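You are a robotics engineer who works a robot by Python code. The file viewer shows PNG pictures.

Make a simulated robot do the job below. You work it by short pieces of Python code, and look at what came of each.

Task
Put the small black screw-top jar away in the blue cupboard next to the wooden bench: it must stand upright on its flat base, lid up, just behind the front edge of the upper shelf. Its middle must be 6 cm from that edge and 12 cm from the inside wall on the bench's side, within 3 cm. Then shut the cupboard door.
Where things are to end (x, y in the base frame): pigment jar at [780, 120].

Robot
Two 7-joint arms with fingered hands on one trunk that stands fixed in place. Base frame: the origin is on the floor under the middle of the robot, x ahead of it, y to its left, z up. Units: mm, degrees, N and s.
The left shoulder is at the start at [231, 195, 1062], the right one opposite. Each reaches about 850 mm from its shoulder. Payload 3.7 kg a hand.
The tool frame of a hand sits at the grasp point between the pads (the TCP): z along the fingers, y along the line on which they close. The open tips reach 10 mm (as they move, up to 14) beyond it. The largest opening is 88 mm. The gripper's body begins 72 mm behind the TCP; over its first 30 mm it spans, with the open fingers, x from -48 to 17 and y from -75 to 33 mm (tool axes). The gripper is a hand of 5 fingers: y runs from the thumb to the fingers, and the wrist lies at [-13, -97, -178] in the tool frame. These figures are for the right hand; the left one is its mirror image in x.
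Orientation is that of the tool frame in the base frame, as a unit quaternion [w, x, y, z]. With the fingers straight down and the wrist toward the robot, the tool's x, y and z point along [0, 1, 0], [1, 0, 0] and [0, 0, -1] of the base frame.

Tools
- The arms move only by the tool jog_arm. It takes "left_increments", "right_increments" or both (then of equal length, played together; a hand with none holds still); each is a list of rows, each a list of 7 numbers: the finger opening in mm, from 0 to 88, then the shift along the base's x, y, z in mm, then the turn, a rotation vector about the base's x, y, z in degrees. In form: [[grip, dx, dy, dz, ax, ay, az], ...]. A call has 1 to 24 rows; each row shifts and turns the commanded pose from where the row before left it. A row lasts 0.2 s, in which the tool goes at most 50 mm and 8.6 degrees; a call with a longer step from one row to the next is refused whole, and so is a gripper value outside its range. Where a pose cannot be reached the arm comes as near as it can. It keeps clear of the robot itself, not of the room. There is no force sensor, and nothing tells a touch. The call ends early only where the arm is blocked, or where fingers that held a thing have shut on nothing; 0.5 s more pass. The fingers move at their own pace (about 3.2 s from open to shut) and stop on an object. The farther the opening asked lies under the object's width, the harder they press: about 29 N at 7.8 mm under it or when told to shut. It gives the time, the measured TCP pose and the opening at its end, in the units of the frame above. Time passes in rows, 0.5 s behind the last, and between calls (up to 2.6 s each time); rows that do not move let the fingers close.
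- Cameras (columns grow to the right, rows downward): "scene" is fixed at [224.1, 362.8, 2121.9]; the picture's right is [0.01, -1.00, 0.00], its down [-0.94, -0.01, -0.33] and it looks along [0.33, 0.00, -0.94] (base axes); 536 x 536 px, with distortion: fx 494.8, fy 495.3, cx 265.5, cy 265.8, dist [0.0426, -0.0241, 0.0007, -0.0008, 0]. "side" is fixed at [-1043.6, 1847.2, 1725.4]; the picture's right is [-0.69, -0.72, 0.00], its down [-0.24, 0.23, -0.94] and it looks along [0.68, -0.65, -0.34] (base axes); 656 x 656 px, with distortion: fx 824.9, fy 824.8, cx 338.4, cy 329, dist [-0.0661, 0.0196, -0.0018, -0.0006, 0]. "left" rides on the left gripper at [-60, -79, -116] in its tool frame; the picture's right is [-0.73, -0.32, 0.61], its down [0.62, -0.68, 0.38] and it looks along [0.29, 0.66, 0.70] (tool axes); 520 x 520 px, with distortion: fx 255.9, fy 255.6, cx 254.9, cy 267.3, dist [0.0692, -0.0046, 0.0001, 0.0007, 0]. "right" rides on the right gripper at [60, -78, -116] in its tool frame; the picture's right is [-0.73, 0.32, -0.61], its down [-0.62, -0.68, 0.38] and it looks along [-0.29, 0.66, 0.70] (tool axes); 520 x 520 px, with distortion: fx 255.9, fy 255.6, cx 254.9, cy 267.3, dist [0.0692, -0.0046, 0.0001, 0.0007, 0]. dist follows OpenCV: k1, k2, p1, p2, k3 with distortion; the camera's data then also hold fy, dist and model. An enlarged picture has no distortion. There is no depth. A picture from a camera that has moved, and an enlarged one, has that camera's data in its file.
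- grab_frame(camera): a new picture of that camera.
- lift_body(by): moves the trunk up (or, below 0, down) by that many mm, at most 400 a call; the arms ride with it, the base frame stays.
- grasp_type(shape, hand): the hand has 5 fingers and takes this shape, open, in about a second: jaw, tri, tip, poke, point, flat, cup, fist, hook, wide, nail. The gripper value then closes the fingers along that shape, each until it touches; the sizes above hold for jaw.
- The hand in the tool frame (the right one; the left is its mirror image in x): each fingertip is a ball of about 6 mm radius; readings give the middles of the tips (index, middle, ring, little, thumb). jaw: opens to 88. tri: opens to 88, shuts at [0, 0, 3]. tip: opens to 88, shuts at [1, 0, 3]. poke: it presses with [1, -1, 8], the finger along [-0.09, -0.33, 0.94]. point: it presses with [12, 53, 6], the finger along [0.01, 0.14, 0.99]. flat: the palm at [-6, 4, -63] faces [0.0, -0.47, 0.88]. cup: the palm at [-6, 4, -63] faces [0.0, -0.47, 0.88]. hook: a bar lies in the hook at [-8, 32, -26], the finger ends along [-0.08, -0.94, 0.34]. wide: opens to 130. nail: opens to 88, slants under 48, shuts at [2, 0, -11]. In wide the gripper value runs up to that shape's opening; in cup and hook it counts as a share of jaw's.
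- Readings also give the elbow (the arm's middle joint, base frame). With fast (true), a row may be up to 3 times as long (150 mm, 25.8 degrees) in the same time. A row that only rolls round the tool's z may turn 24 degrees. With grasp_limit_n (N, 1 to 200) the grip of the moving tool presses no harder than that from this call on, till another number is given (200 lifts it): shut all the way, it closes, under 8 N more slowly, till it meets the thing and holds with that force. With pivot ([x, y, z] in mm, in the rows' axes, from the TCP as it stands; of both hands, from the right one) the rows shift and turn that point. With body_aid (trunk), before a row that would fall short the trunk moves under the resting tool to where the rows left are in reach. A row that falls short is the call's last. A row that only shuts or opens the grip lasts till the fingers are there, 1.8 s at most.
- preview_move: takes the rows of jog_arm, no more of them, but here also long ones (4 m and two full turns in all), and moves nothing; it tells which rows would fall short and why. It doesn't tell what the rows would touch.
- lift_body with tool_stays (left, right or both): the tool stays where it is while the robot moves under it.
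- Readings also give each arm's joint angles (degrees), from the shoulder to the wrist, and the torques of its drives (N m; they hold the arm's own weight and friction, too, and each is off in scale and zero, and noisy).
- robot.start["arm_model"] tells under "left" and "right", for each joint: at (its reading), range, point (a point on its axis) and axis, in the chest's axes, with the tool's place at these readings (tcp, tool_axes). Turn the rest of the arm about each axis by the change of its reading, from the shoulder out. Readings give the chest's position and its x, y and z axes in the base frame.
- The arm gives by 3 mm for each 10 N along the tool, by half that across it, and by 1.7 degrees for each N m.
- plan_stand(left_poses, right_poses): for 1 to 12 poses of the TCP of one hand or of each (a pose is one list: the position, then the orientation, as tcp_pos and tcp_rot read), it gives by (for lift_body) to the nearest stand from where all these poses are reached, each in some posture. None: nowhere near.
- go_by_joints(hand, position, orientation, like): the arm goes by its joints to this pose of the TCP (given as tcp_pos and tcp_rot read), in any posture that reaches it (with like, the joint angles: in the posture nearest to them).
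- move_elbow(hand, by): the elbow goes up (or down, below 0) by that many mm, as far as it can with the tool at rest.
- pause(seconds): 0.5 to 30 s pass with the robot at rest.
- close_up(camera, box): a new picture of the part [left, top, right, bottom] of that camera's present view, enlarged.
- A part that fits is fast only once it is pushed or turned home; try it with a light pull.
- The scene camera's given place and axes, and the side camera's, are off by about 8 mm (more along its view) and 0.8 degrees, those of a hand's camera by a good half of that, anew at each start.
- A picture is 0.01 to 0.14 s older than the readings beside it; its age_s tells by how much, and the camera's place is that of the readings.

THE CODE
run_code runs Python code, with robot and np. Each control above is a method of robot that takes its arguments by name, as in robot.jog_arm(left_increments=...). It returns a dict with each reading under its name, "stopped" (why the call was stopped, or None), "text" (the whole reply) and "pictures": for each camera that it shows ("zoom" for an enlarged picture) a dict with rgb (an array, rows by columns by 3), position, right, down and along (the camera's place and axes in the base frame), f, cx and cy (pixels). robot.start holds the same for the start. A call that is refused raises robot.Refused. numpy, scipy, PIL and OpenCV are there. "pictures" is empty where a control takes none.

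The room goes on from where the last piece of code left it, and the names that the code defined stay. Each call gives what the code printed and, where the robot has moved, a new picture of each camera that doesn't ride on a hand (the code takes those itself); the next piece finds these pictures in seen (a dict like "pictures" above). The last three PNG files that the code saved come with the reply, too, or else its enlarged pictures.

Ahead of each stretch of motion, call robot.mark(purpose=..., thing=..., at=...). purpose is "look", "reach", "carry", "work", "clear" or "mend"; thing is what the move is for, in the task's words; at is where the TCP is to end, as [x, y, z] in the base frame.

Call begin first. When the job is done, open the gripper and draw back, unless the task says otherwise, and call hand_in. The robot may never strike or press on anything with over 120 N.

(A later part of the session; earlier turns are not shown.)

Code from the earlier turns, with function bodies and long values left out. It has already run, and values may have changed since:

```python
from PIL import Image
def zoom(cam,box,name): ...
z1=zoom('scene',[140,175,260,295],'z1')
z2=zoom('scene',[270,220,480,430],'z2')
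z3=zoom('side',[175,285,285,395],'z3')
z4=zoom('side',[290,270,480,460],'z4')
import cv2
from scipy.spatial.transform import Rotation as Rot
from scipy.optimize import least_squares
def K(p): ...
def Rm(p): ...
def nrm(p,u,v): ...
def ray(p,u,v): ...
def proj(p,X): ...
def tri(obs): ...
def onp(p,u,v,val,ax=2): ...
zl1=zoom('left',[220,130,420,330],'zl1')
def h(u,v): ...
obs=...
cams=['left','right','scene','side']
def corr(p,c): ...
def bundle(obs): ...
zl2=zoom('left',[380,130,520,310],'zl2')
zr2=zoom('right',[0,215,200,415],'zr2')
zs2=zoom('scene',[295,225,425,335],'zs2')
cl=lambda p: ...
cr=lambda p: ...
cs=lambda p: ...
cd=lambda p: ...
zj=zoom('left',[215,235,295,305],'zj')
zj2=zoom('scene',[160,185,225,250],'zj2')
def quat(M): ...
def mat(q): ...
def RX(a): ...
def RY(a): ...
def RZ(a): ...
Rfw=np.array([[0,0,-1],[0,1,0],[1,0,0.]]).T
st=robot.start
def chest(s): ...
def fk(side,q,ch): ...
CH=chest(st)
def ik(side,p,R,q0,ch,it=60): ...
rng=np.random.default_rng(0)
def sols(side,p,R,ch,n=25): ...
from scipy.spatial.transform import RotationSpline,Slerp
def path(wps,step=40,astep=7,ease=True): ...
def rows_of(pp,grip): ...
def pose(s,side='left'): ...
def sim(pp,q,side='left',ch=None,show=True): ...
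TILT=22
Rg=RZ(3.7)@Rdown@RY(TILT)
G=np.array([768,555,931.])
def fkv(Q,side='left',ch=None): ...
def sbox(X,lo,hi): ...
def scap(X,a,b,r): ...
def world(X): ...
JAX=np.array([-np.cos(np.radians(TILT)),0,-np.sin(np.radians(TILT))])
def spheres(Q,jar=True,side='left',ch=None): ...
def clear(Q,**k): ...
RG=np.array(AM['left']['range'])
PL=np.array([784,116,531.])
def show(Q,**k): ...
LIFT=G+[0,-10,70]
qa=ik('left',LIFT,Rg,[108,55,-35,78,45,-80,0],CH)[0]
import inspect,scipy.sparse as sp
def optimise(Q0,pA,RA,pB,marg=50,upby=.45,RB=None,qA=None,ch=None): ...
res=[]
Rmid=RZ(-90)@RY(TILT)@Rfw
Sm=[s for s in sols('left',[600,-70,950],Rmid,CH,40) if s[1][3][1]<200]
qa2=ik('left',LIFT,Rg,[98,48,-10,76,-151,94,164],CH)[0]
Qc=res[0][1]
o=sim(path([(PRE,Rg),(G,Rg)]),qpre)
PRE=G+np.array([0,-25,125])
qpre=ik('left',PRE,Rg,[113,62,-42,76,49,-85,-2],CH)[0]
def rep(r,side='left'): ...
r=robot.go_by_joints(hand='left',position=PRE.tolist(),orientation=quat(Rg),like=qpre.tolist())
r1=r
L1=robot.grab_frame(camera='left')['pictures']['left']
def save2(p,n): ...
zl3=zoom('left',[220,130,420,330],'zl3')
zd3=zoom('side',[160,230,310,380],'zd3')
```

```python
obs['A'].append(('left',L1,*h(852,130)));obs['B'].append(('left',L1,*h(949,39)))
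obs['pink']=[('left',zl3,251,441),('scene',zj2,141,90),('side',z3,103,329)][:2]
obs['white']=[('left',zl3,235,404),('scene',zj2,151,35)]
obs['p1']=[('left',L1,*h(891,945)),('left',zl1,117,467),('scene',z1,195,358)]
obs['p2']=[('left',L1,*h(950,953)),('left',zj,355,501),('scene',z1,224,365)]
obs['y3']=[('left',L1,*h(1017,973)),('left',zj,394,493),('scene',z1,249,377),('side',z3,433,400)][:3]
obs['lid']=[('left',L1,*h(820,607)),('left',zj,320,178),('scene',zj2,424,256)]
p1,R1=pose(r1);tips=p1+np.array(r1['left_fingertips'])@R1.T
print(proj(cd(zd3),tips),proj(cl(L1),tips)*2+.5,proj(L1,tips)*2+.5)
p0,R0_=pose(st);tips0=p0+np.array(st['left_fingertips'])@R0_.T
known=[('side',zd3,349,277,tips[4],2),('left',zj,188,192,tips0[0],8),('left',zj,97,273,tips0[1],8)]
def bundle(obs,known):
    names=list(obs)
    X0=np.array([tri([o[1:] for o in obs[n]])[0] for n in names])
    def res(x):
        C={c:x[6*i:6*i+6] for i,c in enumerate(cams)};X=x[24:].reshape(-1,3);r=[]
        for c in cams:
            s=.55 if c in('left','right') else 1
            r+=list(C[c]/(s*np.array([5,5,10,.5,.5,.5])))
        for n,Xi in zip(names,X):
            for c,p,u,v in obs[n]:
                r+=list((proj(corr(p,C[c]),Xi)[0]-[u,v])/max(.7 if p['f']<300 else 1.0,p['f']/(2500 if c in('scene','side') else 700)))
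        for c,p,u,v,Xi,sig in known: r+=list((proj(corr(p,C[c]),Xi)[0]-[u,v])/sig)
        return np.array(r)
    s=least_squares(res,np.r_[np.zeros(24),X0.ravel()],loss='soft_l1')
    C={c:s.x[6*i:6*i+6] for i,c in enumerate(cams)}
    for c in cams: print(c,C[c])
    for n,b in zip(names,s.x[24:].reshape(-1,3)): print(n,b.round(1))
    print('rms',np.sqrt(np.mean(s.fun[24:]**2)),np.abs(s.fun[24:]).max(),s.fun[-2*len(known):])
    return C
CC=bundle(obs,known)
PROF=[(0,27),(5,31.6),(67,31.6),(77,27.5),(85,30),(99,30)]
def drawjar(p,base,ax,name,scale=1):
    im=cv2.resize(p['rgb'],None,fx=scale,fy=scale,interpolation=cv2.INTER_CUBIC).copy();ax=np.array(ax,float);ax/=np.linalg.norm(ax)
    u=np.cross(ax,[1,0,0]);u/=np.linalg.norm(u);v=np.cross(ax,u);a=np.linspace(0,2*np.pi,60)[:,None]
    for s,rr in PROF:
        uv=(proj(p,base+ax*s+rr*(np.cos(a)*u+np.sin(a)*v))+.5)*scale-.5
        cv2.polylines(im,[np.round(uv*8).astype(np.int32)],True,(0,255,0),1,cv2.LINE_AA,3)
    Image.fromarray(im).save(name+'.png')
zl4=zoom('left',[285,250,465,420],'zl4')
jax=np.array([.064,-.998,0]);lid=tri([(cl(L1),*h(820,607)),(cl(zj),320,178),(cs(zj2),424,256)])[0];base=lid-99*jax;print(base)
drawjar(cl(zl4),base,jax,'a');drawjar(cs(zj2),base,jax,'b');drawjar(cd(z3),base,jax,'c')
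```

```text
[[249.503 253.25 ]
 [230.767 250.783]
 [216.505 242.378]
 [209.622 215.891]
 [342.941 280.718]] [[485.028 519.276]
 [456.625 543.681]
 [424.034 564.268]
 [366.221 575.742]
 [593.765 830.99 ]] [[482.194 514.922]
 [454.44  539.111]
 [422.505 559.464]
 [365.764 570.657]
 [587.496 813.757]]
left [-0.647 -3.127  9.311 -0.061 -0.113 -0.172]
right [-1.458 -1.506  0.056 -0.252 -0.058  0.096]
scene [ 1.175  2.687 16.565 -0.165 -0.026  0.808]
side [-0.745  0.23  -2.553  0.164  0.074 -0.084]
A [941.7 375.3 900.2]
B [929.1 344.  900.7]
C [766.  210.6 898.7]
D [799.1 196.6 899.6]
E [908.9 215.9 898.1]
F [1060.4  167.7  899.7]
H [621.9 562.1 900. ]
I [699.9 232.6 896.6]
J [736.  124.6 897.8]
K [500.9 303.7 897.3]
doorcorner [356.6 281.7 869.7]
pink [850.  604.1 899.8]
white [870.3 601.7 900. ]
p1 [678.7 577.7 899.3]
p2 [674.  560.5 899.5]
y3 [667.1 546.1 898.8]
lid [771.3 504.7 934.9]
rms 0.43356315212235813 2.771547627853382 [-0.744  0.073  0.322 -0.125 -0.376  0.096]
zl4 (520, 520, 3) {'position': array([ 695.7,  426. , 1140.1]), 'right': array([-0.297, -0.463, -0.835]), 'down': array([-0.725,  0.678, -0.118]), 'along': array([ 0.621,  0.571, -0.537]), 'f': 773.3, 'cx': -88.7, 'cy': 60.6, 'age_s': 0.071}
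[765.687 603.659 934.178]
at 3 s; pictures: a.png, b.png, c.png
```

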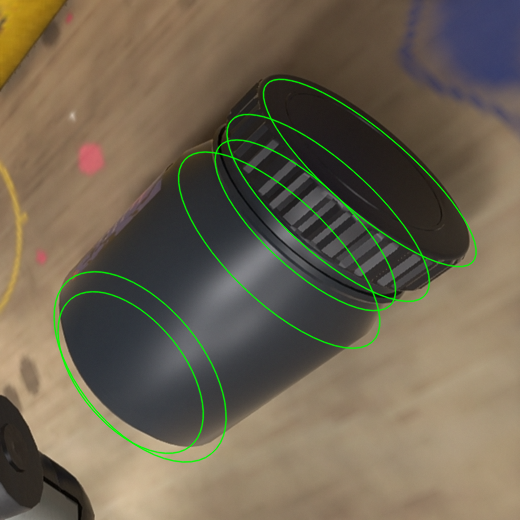

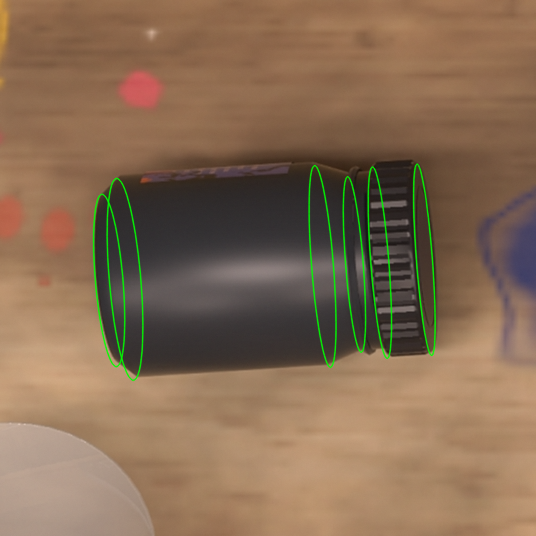

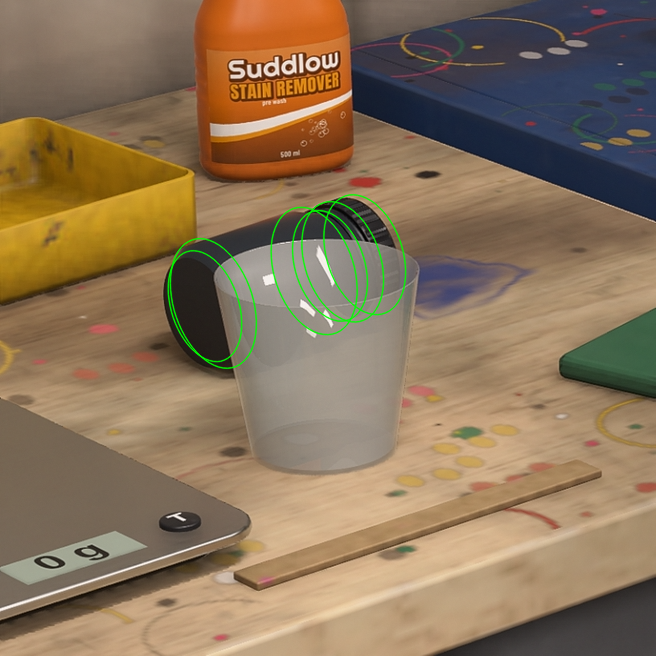

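```python
G=np.array([770.5,554,929.])
pp=path([(PRE,Rg),(G,Rg)],step=28)
robot.mark(purpose='reach',thing='small black screw-top jar',at=G.tolist())
r=robot.jog_arm(left_increments=rows_of(pp,88));rep(r);r2=r
print(sim(pp,r1['left_joint angles'],show=False)[-1][0])
L2=robot.grab_frame(camera='left')['pictures']['left'];save2(L2,'L2')
zd4=zoom('side',[175,265,295,385],'zd4')
zs4=zoom('scene',[140,165,260,285],'zs4')
```

```text
stopped None t 4.7
  tcp_pos [770.4, 552.6, 928.7]
  tcp_rot [-0.139, 0.672, 0.715, 0.131]
  gripper_width 87.7
  joint angles [101.0, 65.1, -42.9, 77.1, 49.9, -73.2, 0.4]
  joint torques [13.55, 6.49, 6.98, 3.2, -0.34, 0.63, 0.15]
  elbow [382.8, 491.1, 1009.3]
  fingertips [[-5.5, 48.5, 1.9], [9.3, 50.0, 3.1], [23.1, 49.7, -0.2], [36.1, 47.6, -16.0], [-0.2, -49.9, 1.1]]
  chest [215.4, 0.7, 1074.5] [0.7866, 0.0, -0.6174]
[100.463  64.958 -42.198  77.371  49.569 -73.529   0.533]
zd4 (656, 656, 3) {'position': array([-1043.6,  1847.2,  1725.4]), 'right': array([-0.694, -0.72 ,  0.   ]), 'down': array([-0.243,  0.234, -0.942]), 'along': array([ 0.678, -0.653, -0.337]), 'f': 4493.6, 'cx': 892.4, 'cy': 349.1, 'age_s': 0.095}
zs4 (536, 536, 3) {'position': array([ 224.1,  362.8, 2121.9]), 'right': array([ 0.008, -1.   ,  0.   ]), 'down': array([-0.943, -0.007, -0.332]), 'along': array([ 0.332,  0.003, -0.943]), 'f': 2213.6, 'cx': 559.9, 'cy': 450.0, 'age_s': 0.086}
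at 5 s; pictures: scene, side, L2.png, zd4.png, zs4.png
```

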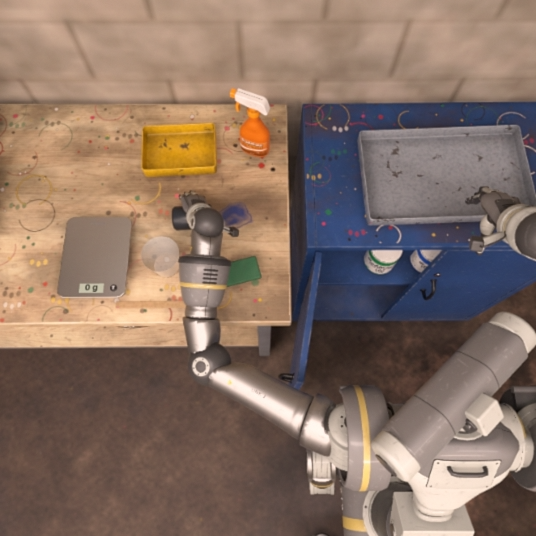

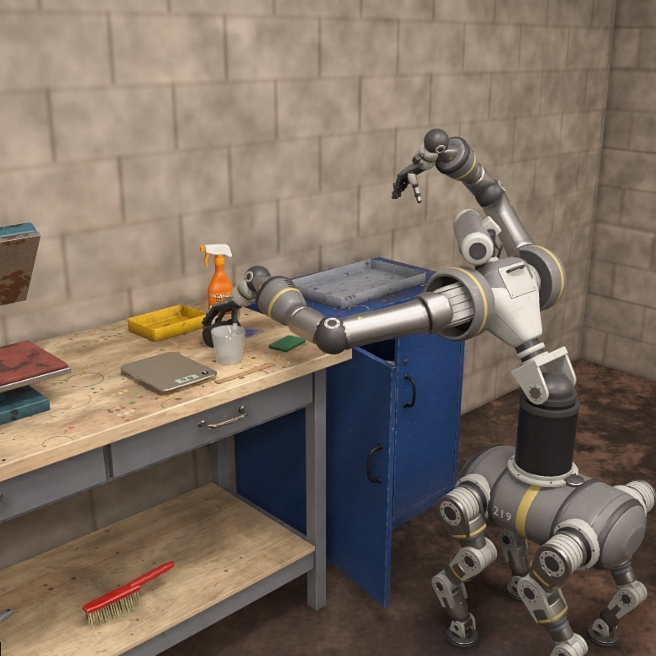

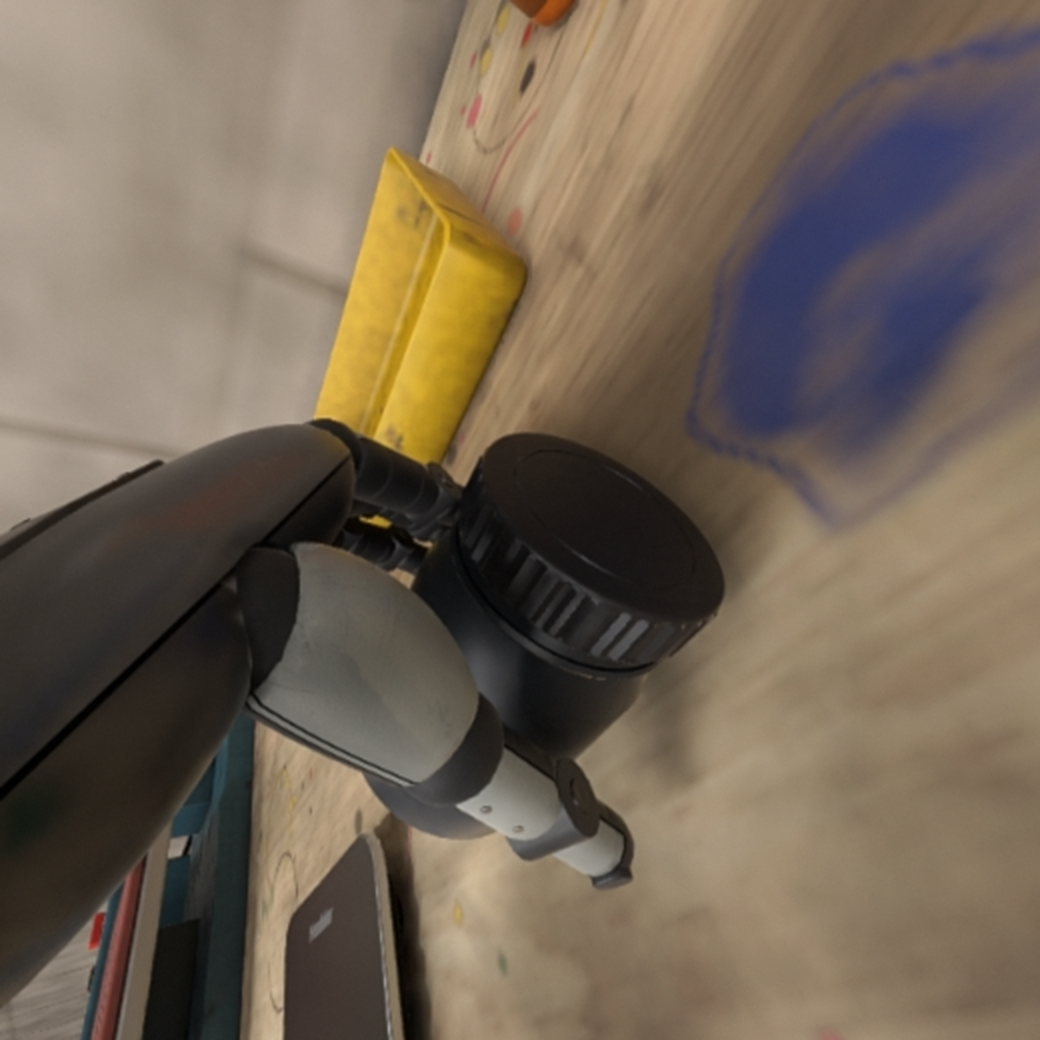

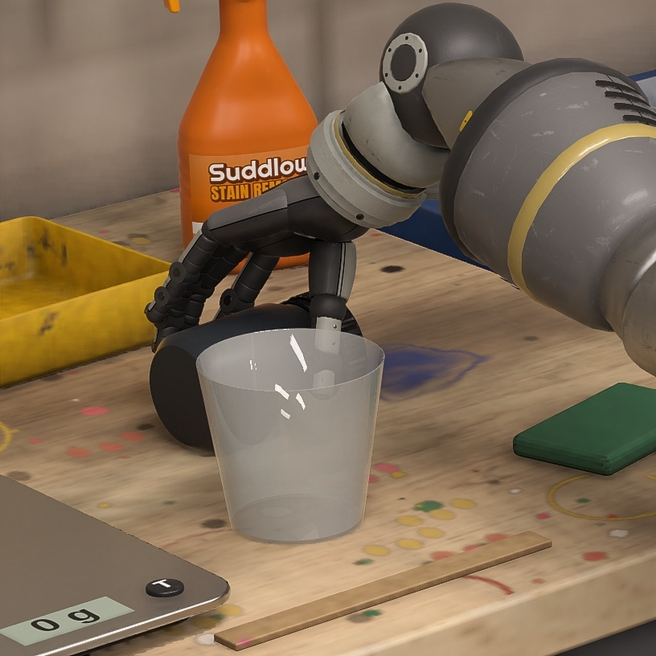

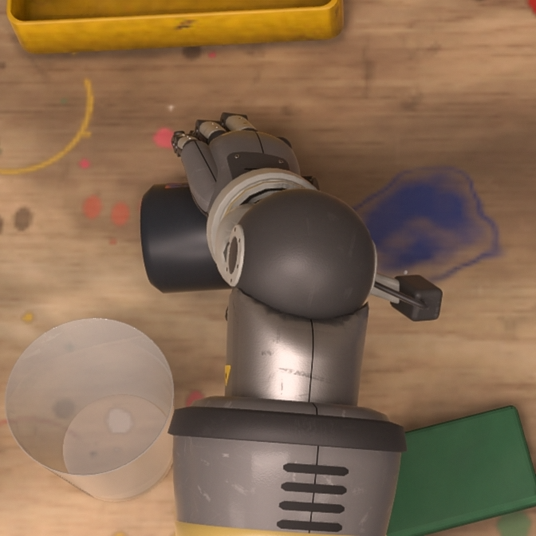

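```python
jax=np.array([.055,-.998,0]);base=np.array([767.5,604.5,931.6])
drawjar(cl(L2),base,jax,'a',2);drawjar(cl(zl4),base,jax,'b');drawjar(cd(zd4),base,jax,'c')
```

```text
at 5 s; pictures: a.png, b.png, c.png
```

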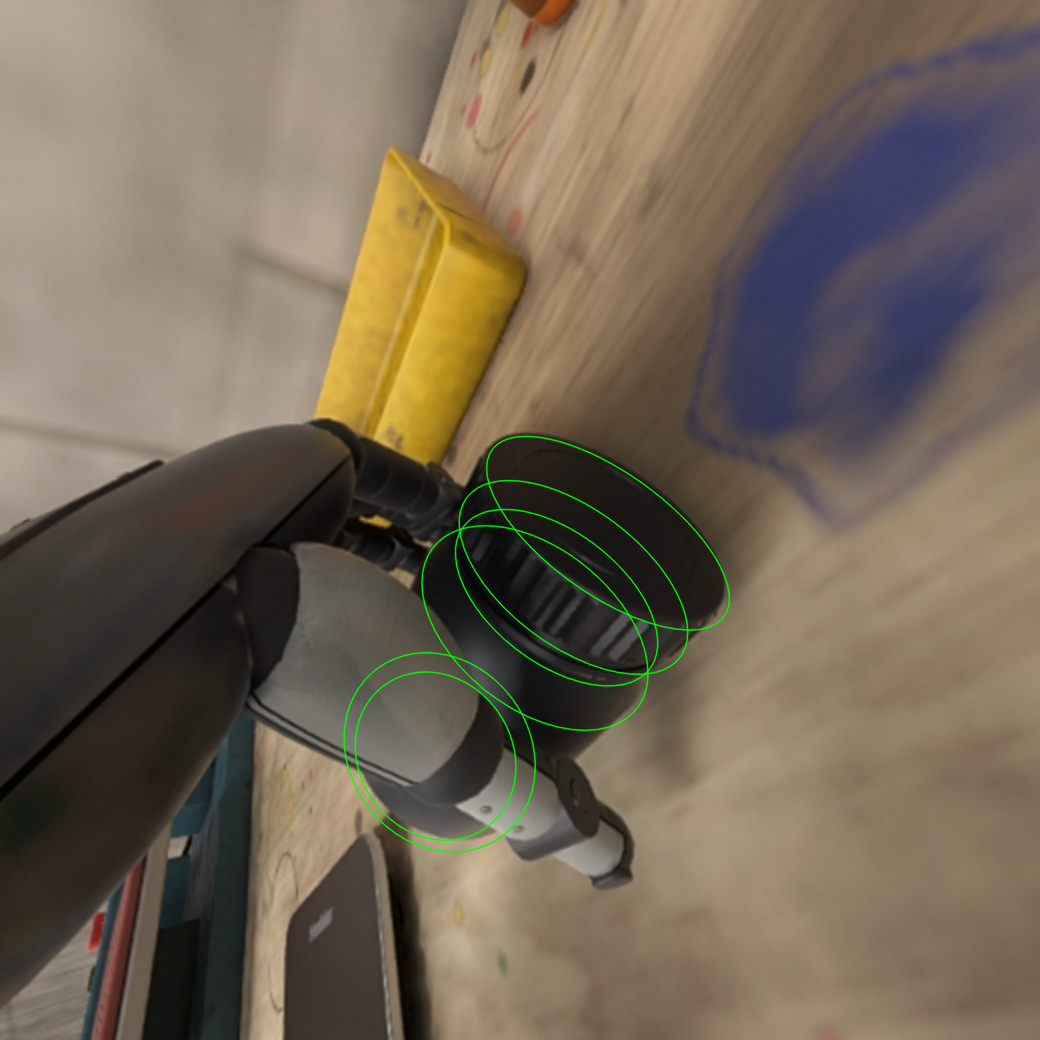

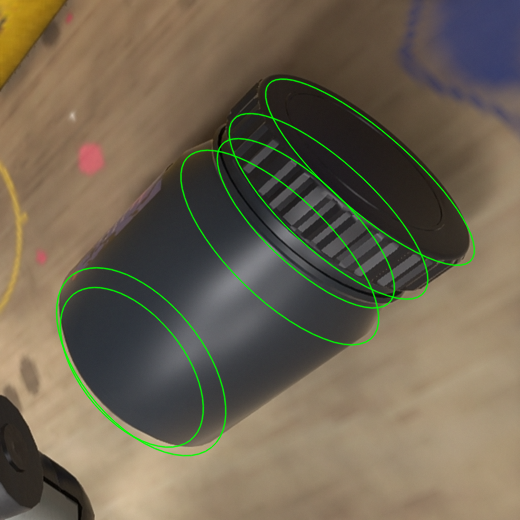

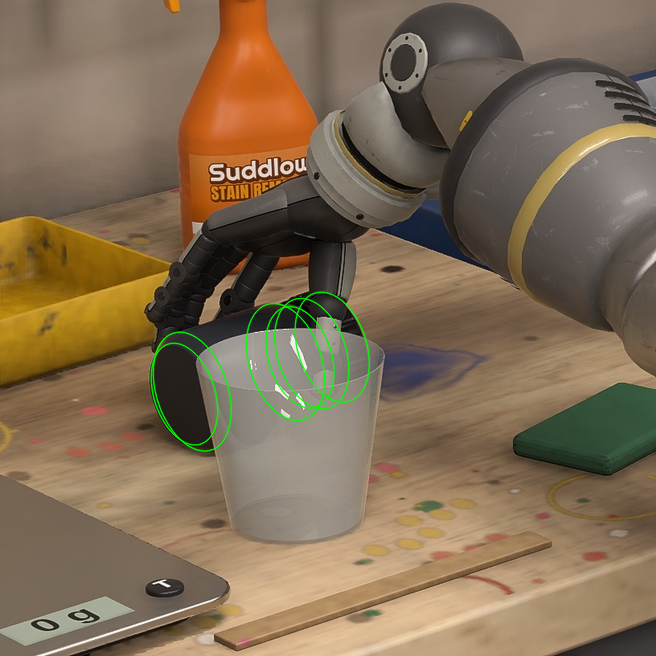

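```python
r=robot.jog_arm(left_increments=[[0,0,0,0,0,0,0]],grasp_limit_n=25);rep(r);r3=r
L3=robot.grab_frame(camera='left')['pictures']['left']
drawjar(cl(L3),base,jax,'a',2)
zd5=zoom('side',[175,265,295,385],'zd5')
zs5=zoom('scene',[140,165,260,285],'zs5')
```

```text
stopped None t 6.8
  tcp_pos [770.4, 552.3, 928.6]
  tcp_rot [-0.139, 0.673, 0.714, 0.132]
  gripper_width 48.9
  joint angles [101.0, 65.1, -43.0, 77.2, 49.8, -73.2, 0.4]
  joint torques [13.85, 7.0, 6.62, 2.64, -0.27, 0.59, 0.17]
  elbow [382.0, 486.7, 1010.8]
  fingertips [[-4.1, 33.2, 3.0], [10.0, 33.9, 2.7], [23.0, 33.4, -0.4], [35.5, 30.1, -9.8], [-0.9, -34.2, 3.3]]
  chest [215.4, 0.7, 1074.5] [0.7866, 0.0, -0.6174]
zd5 (656, 656, 3) {'position': array([-1043.6,  1847.2,  1725.4]), 'right': array([-0.694, -0.72 ,  0.   ]), 'down': array([-0.243,  0.234, -0.942]), 'along': array([ 0.678, -0.653, -0.337]), 'f': 4493.6, 'cx': 892.4, 'cy': 349.1, 'age_s': 0.103}
zs5 (536, 536, 3) {'position': array([ 224.1,  362.8, 2121.9]), 'right': array([ 0.008, -1.   ,  0.   ]), 'down': array([-0.943, -0.007, -0.332]), 'along': array([ 0.332,  0.003, -0.943]), 'f': 2213.6, 'cx': 559.9, 'cy': 450.0, 'age_s': 0.094}
at 7 s; pictures: scene, side, a.png, zd5.png, zs5.png
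```

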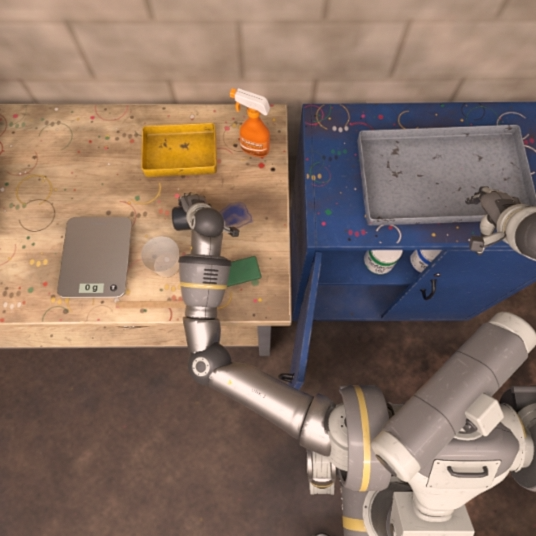

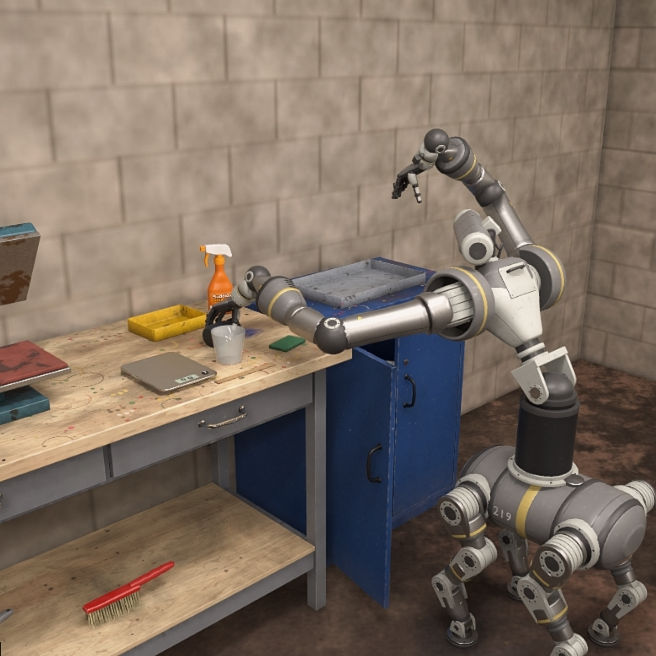

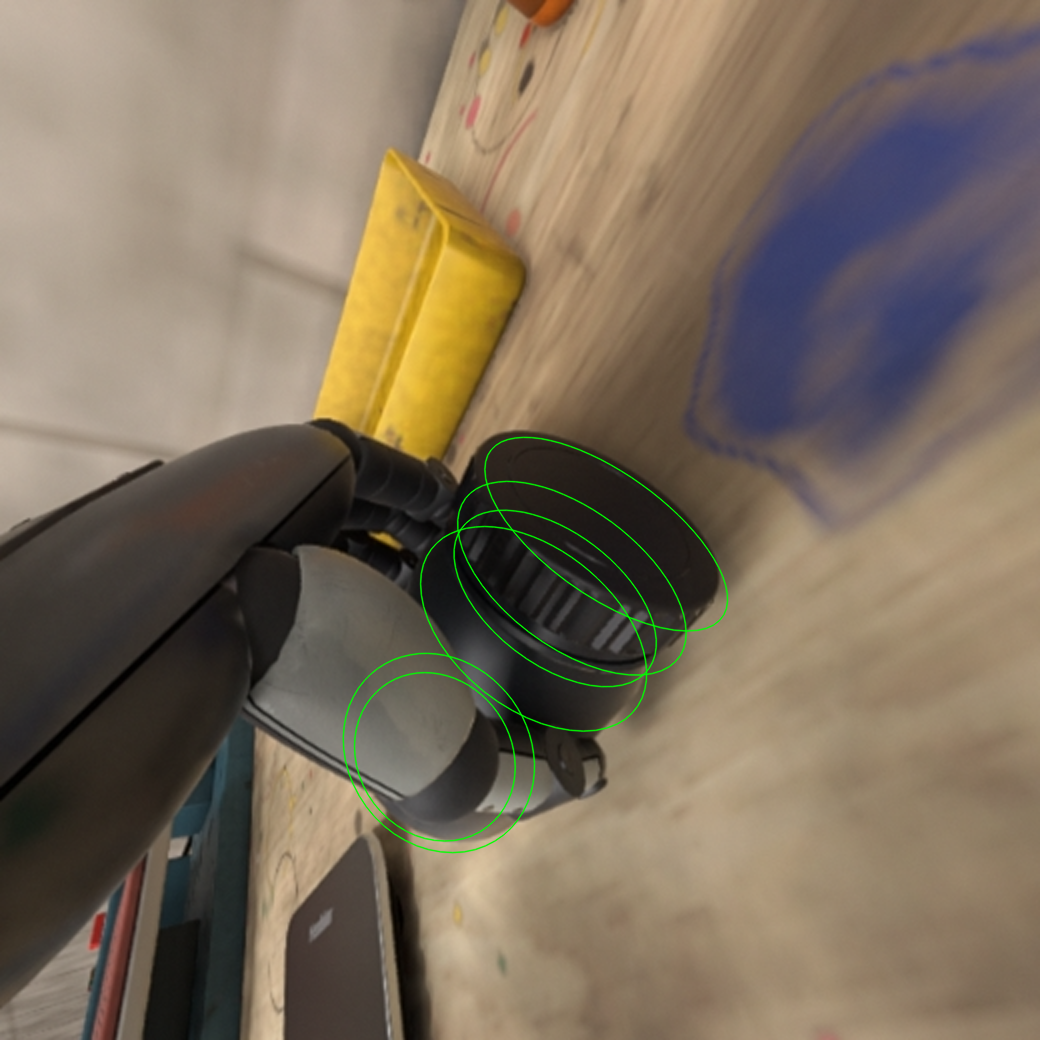

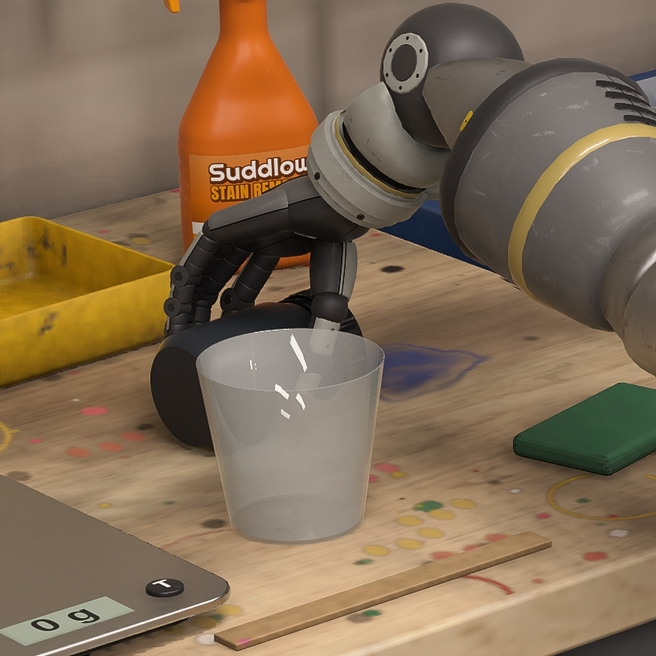

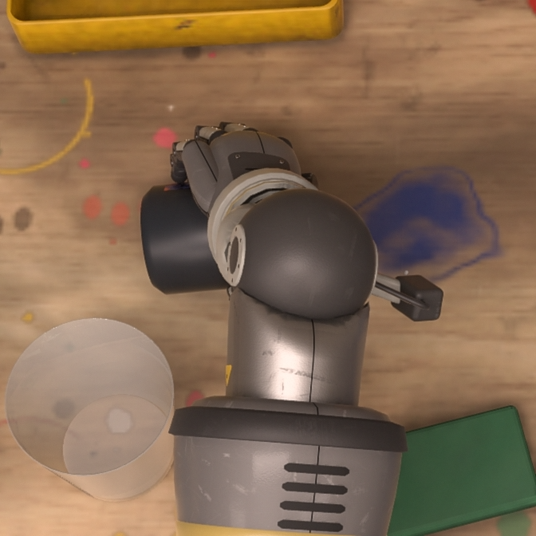

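```python
print('door hinge top',tri([(cl(zl2),203,210),(cs(zs2),111,154),(cd(z4),130,211)]),tri([(cl(zl2),182,223),(cs(zs2),86,153),(cd(z4),116,215)]))
print('door free top',tri([(cs(z2),87,417),(cd(z4),366,333)]),tri([(cs(z2),70,415),(cd(z4),351,338)]))
for z in [460,470,480,490,500]:
    print(z,onp(cs(zs2),100,282,z),onp(cs(zs2),475,281,z),onp(cl(zl2),325,350,z),onp(cl(zl2),519,223,z),onp(cr(zr2),67,213,z),onp(cr(zr2),352,390,z))
def dense(pp,n=4):
    out=[pp[0]]
    for a,b in zip(pp[:-1],pp[1:]):
        sl=Slerp([0,1],Rot.from_matrix([a[1],b[1]]))
        out+=[(a[0]+(b[0]-a[0])*k/n,sl(k/n).as_matrix()) for k in range(1,n+1)]
    return out
def simq(pp,q,side='left',ch=None): return np.array([o[0] for o in sim(dense(pp),q,side,ch,show=False)])[::4]
p,R,_=fkv(Qc)
pp=[pose(r3)]+list(zip(p,R))
show(simq(pp,r3['left_joint angles']))
```

```text
door hinge top (array([693.685, 215.129, 871.959]), [0.3, 0.4, 0.2]) (array([695.121, 230.563, 871.877]), [1.2, 1.0, 0.3])
door free top (array([355.359, 273.972, 870.485]), [0.4, 0.4]) (array([357.203, 289.948, 870.159]), [0.2, 0.2])
460 [735.062 180.79  460.   ] [ 733.733 -133.809  460.   ] [736.528 133.563 460.   ] [732.893 -65.814 460.   ] [739.681 234.325 460.   ] [ 734.561 -129.45   460.   ]
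470 [731.975 181.889 470.   ] [ 730.654 -130.797  470.   ] [732.383 136.028 470.   ] [728.788 -61.142 470.   ] [737.299 232.209 470.   ] [ 732.234 -127.629  470.   ]
480 [728.887 182.988 480.   ] [ 727.574 -127.786  480.   ] [728.238 138.492 480.   ] [724.683 -56.471 480.   ] [734.916 230.093 480.   ] [ 729.907 -125.809  480.   ]
490 [725.8   184.088 490.   ] [ 724.495 -124.775  490.   ] [724.093 140.956 490.   ] [720.578 -51.799 490.   ] [732.534 227.978 490.   ] [ 727.58  -123.989  490.   ]
500 [722.713 185.187 500.   ] [ 721.416 -121.764  500.   ] [719.948 143.42  500.   ] [716.474 -47.127 500.   ] [730.151 225.862 500.   ] [ 725.253 -122.169  500.   ]
0 [770. 552. 929.] [101.  65. -43.  78.  50. -73.   1.] el [ 381.  490. 1009.] up [ 0.06 -1.   -0.  ] z [-0.02  0.38 -0.93] [(-13.0, 'bench', 21), (44.0, 'cup', 22)]
1 [ 768.  545. 1001.] [111.  63. -42.  76.  49. -83.  -3.] el [ 400.  482. 1032.] up [ 0.06 -1.    0.  ] z [-0.03  0.37 -0.93] [(47.0, 'cup', 22), (59.0, 'bench', 22)]
2 [ 787.  501. 1030.] [114.  59. -41.  76.  51. -85.   1.] el [ 421.  470. 1038.] up [ 0.04 -0.99  0.1 ] z [ 0.04  0.28 -0.96] [(86.0, 'bench', 22), (91.0, 'cup', 22)]
3 [ 804.  455. 1057.] [117.  54. -39.  76.  53. -87.   4.] el [ 440.  456. 1043.] up [ 0.   -0.98  0.19] z [ 0.1   0.19 -0.98] [(93.0, 'spray', 17), (101.0, 'bench', 4)]
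4 [ 819.  408. 1081.] [118.  50. -38.  77.  54. -87.   9.] el [ 458.  441. 1048.] up [-0.04 -0.96  0.28] z [ 0.16  0.09 -0.98] [(66.0, 'spray', 17), (100.0, 'bench', 4)]
5 [ 831.  361. 1102.] [119.  47. -36.  78.  55. -86.  14.] el [ 473.  426. 1050.] up [-0.09 -0.93  0.37] z [ 0.21 -0.01 -0.98] [(55.0, 'spray', 18), (99.0, 'bench', 4)]
6 [ 840.  313. 1119.] [120.  43. -35.  79.  56. -85.  19.] el [ 487.  411. 1049.] up [-0.14 -0.88  0.45] z [ 0.26 -0.11 -0.96] [(55.0, 'spray', 18), (96.0, 'bench', 4)]
7 [ 844.  266. 1131.] [119.  40. -33.  81.  56. -83.  24.] el [ 497.  397. 1044.] up [-0.19 -0.82  0.53] z [ 0.3  -0.22 -0.93] [(76.0, 'spray', 18), (91.0, 'bench', 4)]
8 [ 842.  221. 1137.] [117.  37. -32.  85.  57. -80.  30.] el [ 505.  385. 1033.] up [-0.24 -0.75  0.61] z [ 0.32 -0.33 -0.89] [(80.0, 'bench', 4), (109.0, 'spray', 18)]
9 [ 834.  179. 1137.] [114.  35. -30.  89.  57. -77.  37.] el [ 509.  375. 1017.] up [-0.28 -0.67  0.68] z [ 0.33 -0.43 -0.84] [(64.0, 'bench', 4), (107.0, 'door', 2)]
10 [ 820.  140. 1132.] [110.  33. -29.  95.  57. -75.  43.] el [510. 368. 997.] up [-0.32 -0.58  0.75] z [ 0.32 -0.54 -0.78] [(44.0, 'bench', 4), (93.0, 'door', 2)]
11 [ 801.  107. 1119.] [105.  32. -27. 101.  57. -72.  48.] el [506. 362. 972.] up [-0.34 -0.48  0.81] z [ 0.29 -0.63 -0.72] [(19.0, 'bench', 4), (76.0, 'door', 3)]
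12 [ 776.   80. 1102.] [ 99.  32. -25. 107.  56. -69.  53.] el [498. 359. 944.] up [-0.35 -0.39  0.85] z [ 0.26 -0.71 -0.66] [(-9.0, 'bench', 4), (54.0, 'door', 3)]
13 [ 747.   56. 1082.] [ 93.  31. -24. 113.  56. -67.  57.] el [485. 357. 916.] up [-0.35 -0.3   0.89] z [ 0.21 -0.77 -0.6 ] [(-32.0, 'bench', 4), (33.0, 'door', 3)]
14 [ 716.   35. 1060.] [ 87.  30. -24. 119.  56. -64.  60.] el [468. 354. 888.] up [-0.35 -0.22  0.91] z [ 0.15 -0.82 -0.55] [(-23.0, 'bench', 5), (14.0, 'door', 3)]
15 [ 684.   17. 1036.] [ 80.  30. -23. 125.  56. -62.  62.] el [449. 352. 863.] up [-0.33 -0.15  0.93] z [ 0.09 -0.85 -0.51] [(-44.0, 'bench', 5), (-1.0, 'door', 3)]
16 [ 653.    1. 1011.] [ 74.  30. -24. 129.  55. -59.  63.] el [427. 350. 840.] up [-0.31 -0.1   0.94] z [ 0.04 -0.88 -0.48] [(-35.0, 'bench', 6), (-10.0, 'door', 3)]
17 [626. -12. 983.] [ 68.  29. -25. 133.  54. -57.  64.] el [401. 349. 819.] up [-0.28 -0.05  0.96] z [-0.02 -0.89 -0.45] [(-23.0, 'door', 6), (-11.0, 'bench', 6)]
18 [604. -22. 952.] [ 62.  29. -26. 135.  52. -54.  64.] el [374. 347. 800.] up [-0.23 -0.02  0.97] z [-0.06 -0.91 -0.42] [(-32.0, 'door', 7), (9.0, 'bench', 7)]
19 [593. -29. 917.] [ 55.  29. -27. 134.  50. -51.  63.] el [345. 344. 785.] up [-0.17 -0.    0.99] z [-0.08 -0.92 -0.39] [(-42.0, 'door', 7), (24.0, 'bench', 7)]
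20 [593. -30. 880.] [ 50.  28. -28. 132.  47. -48.  63.] el [319. 340. 774.] up [-0.11  0.01  0.99] z [-0.06 -0.93 -0.37] [(-47.0, 'door', 6), (35.0, 'bench', 8)]
21 [603. -27. 842.] [ 45.  27. -28. 128.  44. -43.  62.] el [296. 333. 764.] up [-0.06  0.02  1.  ] z [-0.02 -0.93 -0.36] [(-53.0, 'door', 6), (42.0, 'bench', 8)]
22 [621. -20. 806.] [ 42.  25. -27. 124.  40. -39.  62.] el [279. 321. 756.] up [-0.04  0.03  1.  ] z [ 0.05 -0.94 -0.35] [(-43.0, 'door', 6), (48.0, 'bench', 8)]
23 [643.  -9. 771.] [ 40.  21. -26. 118.  36. -34.  62.] el [266. 305. 748.] up [-0.02  0.04  1.  ] z [ 0.14 -0.93 -0.34] [(-31.0, 'door', 6), (54.0, 'bench', 8)]
24 [667.   4. 737.] [ 38.  17. -24. 111.  32. -30.  62.] el [257. 283. 741.] up [-0.02  0.04  1.  ] z [ 0.24 -0.91 -0.33] [(-15.0, 'door', 6), (60.0, 'bench', 8)]
25 [692.  19. 703.] [ 37.  13. -21. 104.  28. -25.  62.] el [252. 258. 735.] up [-0.01  0.05  1.  ] z [ 0.35 -0.88 -0.33] [(3.0, 'door', 6), (68.0, 'bench', 8)]
26 [715.  36. 671.] [ 37.   7. -17.  97.  23. -20.  62.] el [252. 229. 730.] up [-0.01  0.05  1.  ] z [ 0.45 -0.83 -0.33] [(20.0, 'door', 8), (54.0, 'tub', 22)]
27 [736.  55. 639.] [ 38.   1. -11.  89.  18. -14.  61.] el [257. 197. 729.] up [-0.02  0.04  1.  ] z [ 0.55 -0.77 -0.33] [(33.0, 'door', 8), (38.0, 'tub', 22)]
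28 [755.  75. 610.] [39. -5. -4. 80. 13. -9. 60.] el [269. 164. 732.] up [-0.02  0.03  1.  ] z [ 0.64 -0.69 -0.34] [(37.0, 'tub', 22), (44.0, 'door', 9)]
29 [771.  95. 582.] [ 43. -11.   4.  71.   8.  -3.  57.] el [288. 132. 739.] up [-0.01  0.02  1.  ] z [ 0.72 -0.59 -0.36] [(35.0, 'trunk', 0), (43.0, 'shelf', 22)]
30 [784. 115. 557.] [ 48. -17.  15.  62.   3.   4.  53.] el [313. 106. 751.] up [0. 0. 1.] z [ 0.79 -0.49 -0.38] [(18.0, 'shelf', 22), (29.0, 'trunk', 0)]
at 7 s; pictures: none, as the robot has not moved
```

```python
def world(X):
    Xd=(X-[694,223,0])@RZ(170.1)
    return dict(bench=np.minimum(sbox(X,[499,302,850],[1150,2000,901]),sbox(X,[560,350,0],[1150,2000,901])),top=sbox(X,[698,-480,874],[1150,257,901]),wall=sbox(X,[698,232,0],[1150,257,901]),
      rdoor=sbox(X,[698,-480,0],[716,-110,901]),rhandle=scap(X,[665,-158,510],[665,-158,620],12),shelf=sbox(X,[726,-480,450],[1150,255,475]),tray=sbox(X,[750,-380,900],[1060,100,945]),
      door=sbox(Xd,[0,-9,95],[345,9,873]),tub=scap(X,[830,-50,480],[830,-50,560],68),cup=scap(X,[650,619,900],[650,619,975],47),spray=scap(X,[990,385,900],[990,385,1120],55),
      rhand=np.minimum(scap(X,[630,-35,1290],[550,-25,1290],45),scap(X,[520,30,1385],[500,-35,1446],45)),head=scap(X,[350,-110,1240],[350,110,1240],65),
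      trunk=np.minimum(scap(X,[215,0,1074],[100,0,920],105),scap(X,[0,0,500],[0,0,850],110)))
def nullv(Q,side='left'):
    p,R,_=fkv(Q,side);J=[]
    for j in range(7):
        Q2=Q.copy();Q2[:,j]+=.5;Q3=Q.copy();Q3[:,j]-=.5;p2,R2,_=fkv(Q2,side);p3,R3,_=fkv(Q3,side)
        J.append(np.hstack([(p2-p3)/200,Rot.from_matrix(R2@R3.transpose(0,2,1)).as_rotvec()]))
    J=np.stack(J,-1)*57.3
    n=np.stack([(-1)**j*np.linalg.det(np.delete(J,j,2)) for j in range(7)],1)
    return n/np.linalg.norm(n,axis=1,keepdims=True)
def opt2(Q0,per,wn=25,side='left',its=200):
    N=len(Q0);D1=np.diff(np.eye(N),axis=0);D=np.vstack([D1,2*np.diff(np.eye(N),2,axis=0)])
    def f(x):
        Q=x.reshape(N,7);a,b=per(Q);return np.r_[a.ravel(),(D@b).ravel(),wn*(nullv((Q[1:]+Q[:-1])/2,side)*(D1@Q)).sum(1)]
    def jac(x):
        Q=x.reshape(N,7);a,b=per(Q);A=[];B=[];M=(Q[1:]+Q[:-1])/2;n=nullv(M,side);dq=D1@Q;dn=np.zeros((N-1,7))
        for j in range(7):
            Q2=Q.copy();Q2[:,j]+=1e-3;a2,b2=per(Q2);A.append((a2-a)/1e-3);B.append((b2-b)/1e-3)
            M2=M.copy();M2[:,j]+=1e-2;dn[:,j]=((nullv(M2,side)-n)*dq).sum(1)/1e-2
        A=np.stack(A,-1);B=np.stack(B,-1);Z=np.zeros((N-1,N*7))
        for i in range(N-1): Z[i,7*i:7*i+7]=dn[i]/2-n[i];Z[i,7*i+7:7*i+14]=dn[i]/2+n[i]
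        return sp.vstack([sp.block_diag([sp.csr_matrix(z) for z in A]),sp.kron(sp.csr_matrix(D),sp.eye(b.shape[1]))@sp.block_diag(list(B)),sp.csr_matrix(wn*Z)]).tocsr()
    x=Q0.ravel().copy();lam=1;r=f(x)
    for it in range(its):
        J=jac(x);Hh=(J.T@J).toarray();g=J.T@r
        while lam<1e7:
            x2=x-np.linalg.solve(Hh+lam*np.eye(len(x)),g);r2=f(x2)
            if r2@r2<r@r:break
            lam*=4
        else: break
        done=r@r-r2@r2<1e-2;x,r=x2,r2;lam/=3
        if done:break
    return x.reshape(N,7),r@r
LIFT=pose(r3)[0]+[0,-5,55]
qA=simq([pose(r3),(LIFT,Rg)],r3['left_joint angles'])[-1]
PB=np.array([786,116,570.])
def per1(Q,marg=55):
    N=len(Q);upmin=np.clip(np.linspace(0,1,N)/.5,0,1)**2*.9
    X,r,p,R,pts=spheres(Q);W=world(X);c=[]
    for nm,v in W.items():
        m=dict(shelf=8,cup=40,tub=45,trunk=25,head=40).get(nm,marg)
        c.append(np.maximum(0,m-(v-r))*1.)
    c.append(np.maximum(0,Q-(RG[:,1]-[10,10,10,10,15,15,15]))*4);c.append(np.maximum(0,RG[:,0]+[10,7,10,10,15,12,15]-Q)*4)
    e=np.zeros((N,13));e[0,6:]=(Q[0]-qA)*50
    e[-1,:3]=(p[-1]-PB)*5;e[-1,3:6]=(R[-1]@JAX-[0,0,1])*1000
    c.append(e);c.append(np.maximum(0,upmin-(R@JAX)[:,2])[:,None]*200)
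    return np.hstack(c),np.hstack([Q*[1,1,.8,1,.7,.7,.7],p/4,R.reshape(N,9)*25])
Q=Qc
for wn in(2,8,40): Q,c=opt2(Q,per1,wn);print(c)
Qn=Q;p,R,_=fkv(Qn)
show(simq([pose(r3)]+list(zip(p,R)),r3['left_joint angles']))
```

```text
8286.856049548964
8952.491236164024
9049.709233020714
0 [770. 552. 929.] [101.  65. -43.  78.  50. -73.   1.] el [ 381.  490. 1009.] up [ 0.06 -1.   -0.  ] z [-0.02  0.38 -0.93] [(-11.0, 'bench', 21), (41.0, 'cup', 22)]
1 [771. 547. 985.] [108.  63. -42.  76.  50. -81.  -2.] el [ 396.  484. 1026.] up [ 0.06 -1.    0.  ] z [-0.02  0.37 -0.93] [(44.0, 'cup', 22), (45.0, 'bench', 22)]
2 [779. 488. 995.] [111.  59. -43.  79.  51. -87.  -0.] el [ 420.  470. 1028.] up [ 0.   -1.    0.05] z [-0.05  0.33 -0.94] [(54.0, 'bench', 22), (84.0, 'cup', 22)]
3 [ 785.  428. 1005.] [114.  54. -44.  81.  53. -93.   2.] el [ 443.  452. 1031.] up [-0.06 -0.99  0.09] z [-0.07  0.29 -0.95] [(63.0, 'bench', 22), (102.0, 'spray', 17)]
4 [ 787.  368. 1014.] [116.  49. -44.  82.  56. -98.   4.] el [ 465.  433. 1033.] up [-0.13 -0.98  0.14] z [-0.09  0.25 -0.96] [(71.0, 'bench', 22), (90.0, 'spray', 18)]
5 [ 786.  307. 1023.] [ 117.   44.  -44.   83.   59. -101.    7.] el [ 485.  411. 1035.] up [-0.21 -0.96  0.2 ] z [-0.1   0.21 -0.97] [(78.0, 'bench', 22), (91.0, 'top', 21)]
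6 [ 782.  246. 1031.] [ 118.   39.  -43.   84.   62. -103.    9.] el [ 503.  388. 1036.] up [-0.29 -0.92  0.27] z [-0.11  0.15 -0.98] [(85.0, 'bench', 4), (86.0, 'top', 22)]
7 [ 773.  186. 1039.] [ 118.   34.  -42.   85.   66. -103.   11.] el [ 519.  363. 1035.] up [-0.37 -0.86  0.34] z [-0.12  0.09 -0.99] [(82.0, 'tray', 21), (84.0, 'bench', 4)]
8 [ 760.  128. 1045.] [ 118.   29.  -41.   86.   70. -103.   13.] el [ 532.  337. 1033.] up [-0.45 -0.79  0.42] z [-0.14  0.03 -0.99] [(63.0, 'tray', 22), (82.0, 'bench', 4)]
9 [ 743.   71. 1049.] [ 118.   23.  -40.   86.   73. -102.   15.] el [ 543.  310. 1028.] up [-0.52 -0.7   0.5 ] z [-0.17 -0.04 -0.98] [(54.0, 'tray', 22), (77.0, 'bench', 4)]
10 [ 723.   16. 1049.] [ 116.   18.  -40.   86.   77. -100.   16.] el [ 551.  282. 1018.] up [-0.57 -0.59  0.57] z [-0.22 -0.1  -0.97] [(54.0, 'tray', 22), (66.0, 'rhand', 12)]
11 [ 702.  -37. 1044.] [114.  13. -39.  86.  79. -97.  16.] el [ 555.  253. 1005.] up [-0.59 -0.47  0.65] z [-0.27 -0.17 -0.95] [(53.0, 'rhand', 12), (53.0, 'tray', 22)]
12 [ 678.  -89. 1037.] [111.   8. -39.  86.  81. -94.  17.] el [556. 223. 989.] up [-0.59 -0.36  0.72] z [-0.34 -0.23 -0.91] [(54.0, 'rhand', 12), (57.0, 'tray', 22)]
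13 [ 654. -136. 1030.] [108.   3. -39.  86.  82. -89.  17.] el [552. 194. 970.] up [-0.57 -0.24  0.78] z [-0.41 -0.29 -0.87] [(55.0, 'rhand', 10), (57.0, 'door', 4)]
14 [ 629. -178. 1021.] [104.  -1. -40.  86.  82. -85.  17.] el [544. 169. 948.] up [-0.54 -0.13  0.83] z [-0.47 -0.35 -0.81] [(53.0, 'door', 4), (67.0, 'trunk', 0)]
15 [ 606. -211. 1009.] [ 98.  -4. -40.  88.  82. -79.  17.] el [530. 151. 919.] up [-0.49 -0.01  0.87] z [-0.53 -0.43 -0.73] [(51.0, 'door', 4), (63.0, 'trunk', 0)]
16 [ 587. -231.  991.] [ 91.  -6. -40.  90.  82. -73.  16.] el [507. 143. 882.] up [-0.42  0.1   0.9 ] z [-0.58 -0.52 -0.63] [(52.0, 'door', 4), (61.0, 'trunk', 0)]
17 [ 573. -238.  969.] [ 82.  -6. -39.  94.  82. -67.  14.] el [476. 143. 842.] up [-0.35  0.2   0.91] z [-0.6  -0.61 -0.51] [(52.0, 'top', 9), (55.0, 'door', 3)]
18 [ 564. -236.  940.] [ 73.  -5. -39.  97.  82. -61.  12.] el [437. 148. 803.] up [-0.28  0.28  0.92] z [-0.61 -0.7  -0.38] [(54.0, 'door', 2), (54.0, 'top', 9)]
19 [ 561. -225.  907.] [ 63.  -4. -37.  99.  83. -55.   9.] el [392. 157. 772.] up [-0.21  0.34  0.92] z [-0.57 -0.78 -0.25] [(52.0, 'door', 2), (55.0, 'rdoor', 16)]
20 [ 563. -206.  871.] [ 54.  -2. -35. 101.  84. -50.   6.] el [346. 169. 750.] up [-0.16  0.38  0.91] z [-0.5  -0.85 -0.15] [(53.0, 'door', 3), (57.0, 'rdoor', 16)]
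21 [ 568. -179.  832.] [ 46.   0. -31. 102.  85. -46.   3.] el [303. 182. 736.] up [-0.13  0.39  0.91] z [-0.39 -0.92 -0.08] [(54.0, 'door', 4), (56.0, 'trunk', 0)]
22 [ 576. -147.  794.] [ 39.   2. -28. 103.  86. -41.   1.] el [265. 194. 730.] up [-0.11  0.38  0.92] z [-0.27 -0.96 -0.05] [(55.0, 'trunk', 0), (57.0, 'rdoor', 16)]
23 [ 588. -111.  756.] [ 34.   3. -24. 102.  87. -37.  -1.] el [235. 202. 728.] up [-0.1   0.35  0.93] z [-0.12 -0.99 -0.04] [(53.0, 'rdoor', 18), (54.0, 'trunk', 0)]
24 [607. -74. 720.] [ 30.   3. -19. 100.  87. -32.  -3.] el [215. 203. 728.] up [-0.1   0.31  0.95] z [ 0.04 -1.   -0.07] [(52.0, 'trunk', 0), (54.0, 'rdoor', 22)]
25 [633. -37. 688.] [ 29.   2. -15.  97.  87. -26.  -4.] el [207. 198. 729.] up [-0.1   0.26  0.96] z [ 0.21 -0.97 -0.1 ] [(49.0, 'trunk', 0), (53.0, 'rdoor', 22)]
26 [663.  -3. 658.] [ 29.  -1. -11.  93.  86. -19.  -6.] el [210. 186. 729.] up [-0.11  0.21  0.97] z [ 0.37 -0.92 -0.15] [(46.0, 'trunk', 0), (54.0, 'door', 8)]
27 [695.  30. 631.] [ 32.  -3.  -8.  87.  85. -12.  -8.] el [223. 172. 729.] up [-0.1   0.15  0.98] z [ 0.52 -0.83 -0.2 ] [(42.0, 'trunk', 0), (54.0, 'tub', 22)]
28 [727.  61. 608.] [35. -6. -5. 81. 83. -4. -9.] el [244. 158. 730.] up [-0.09  0.1   0.99] z [ 0.65 -0.72 -0.25] [(40.0, 'trunk', 0), (43.0, 'tub', 22)]
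29 [758.  89. 587.] [ 40. -10.   0.  73.  79.   3.  -9.] el [273. 138. 736.] up [-0.05  0.05  1.  ] z [ 0.75 -0.58 -0.31] [(36.0, 'trunk', 0), (48.0, 'tub', 22)]
30 [786. 115. 570.] [ 46. -13.   5.  65.  77.  12. -11.] el [307. 122. 745.] up [0. 0. 1.] z [ 0.82 -0.43 -0.37] [(34.0, 'shelf', 22), (34.0, 'trunk', 0)]
at 7 s; pictures: none, as the robot has not moved
```

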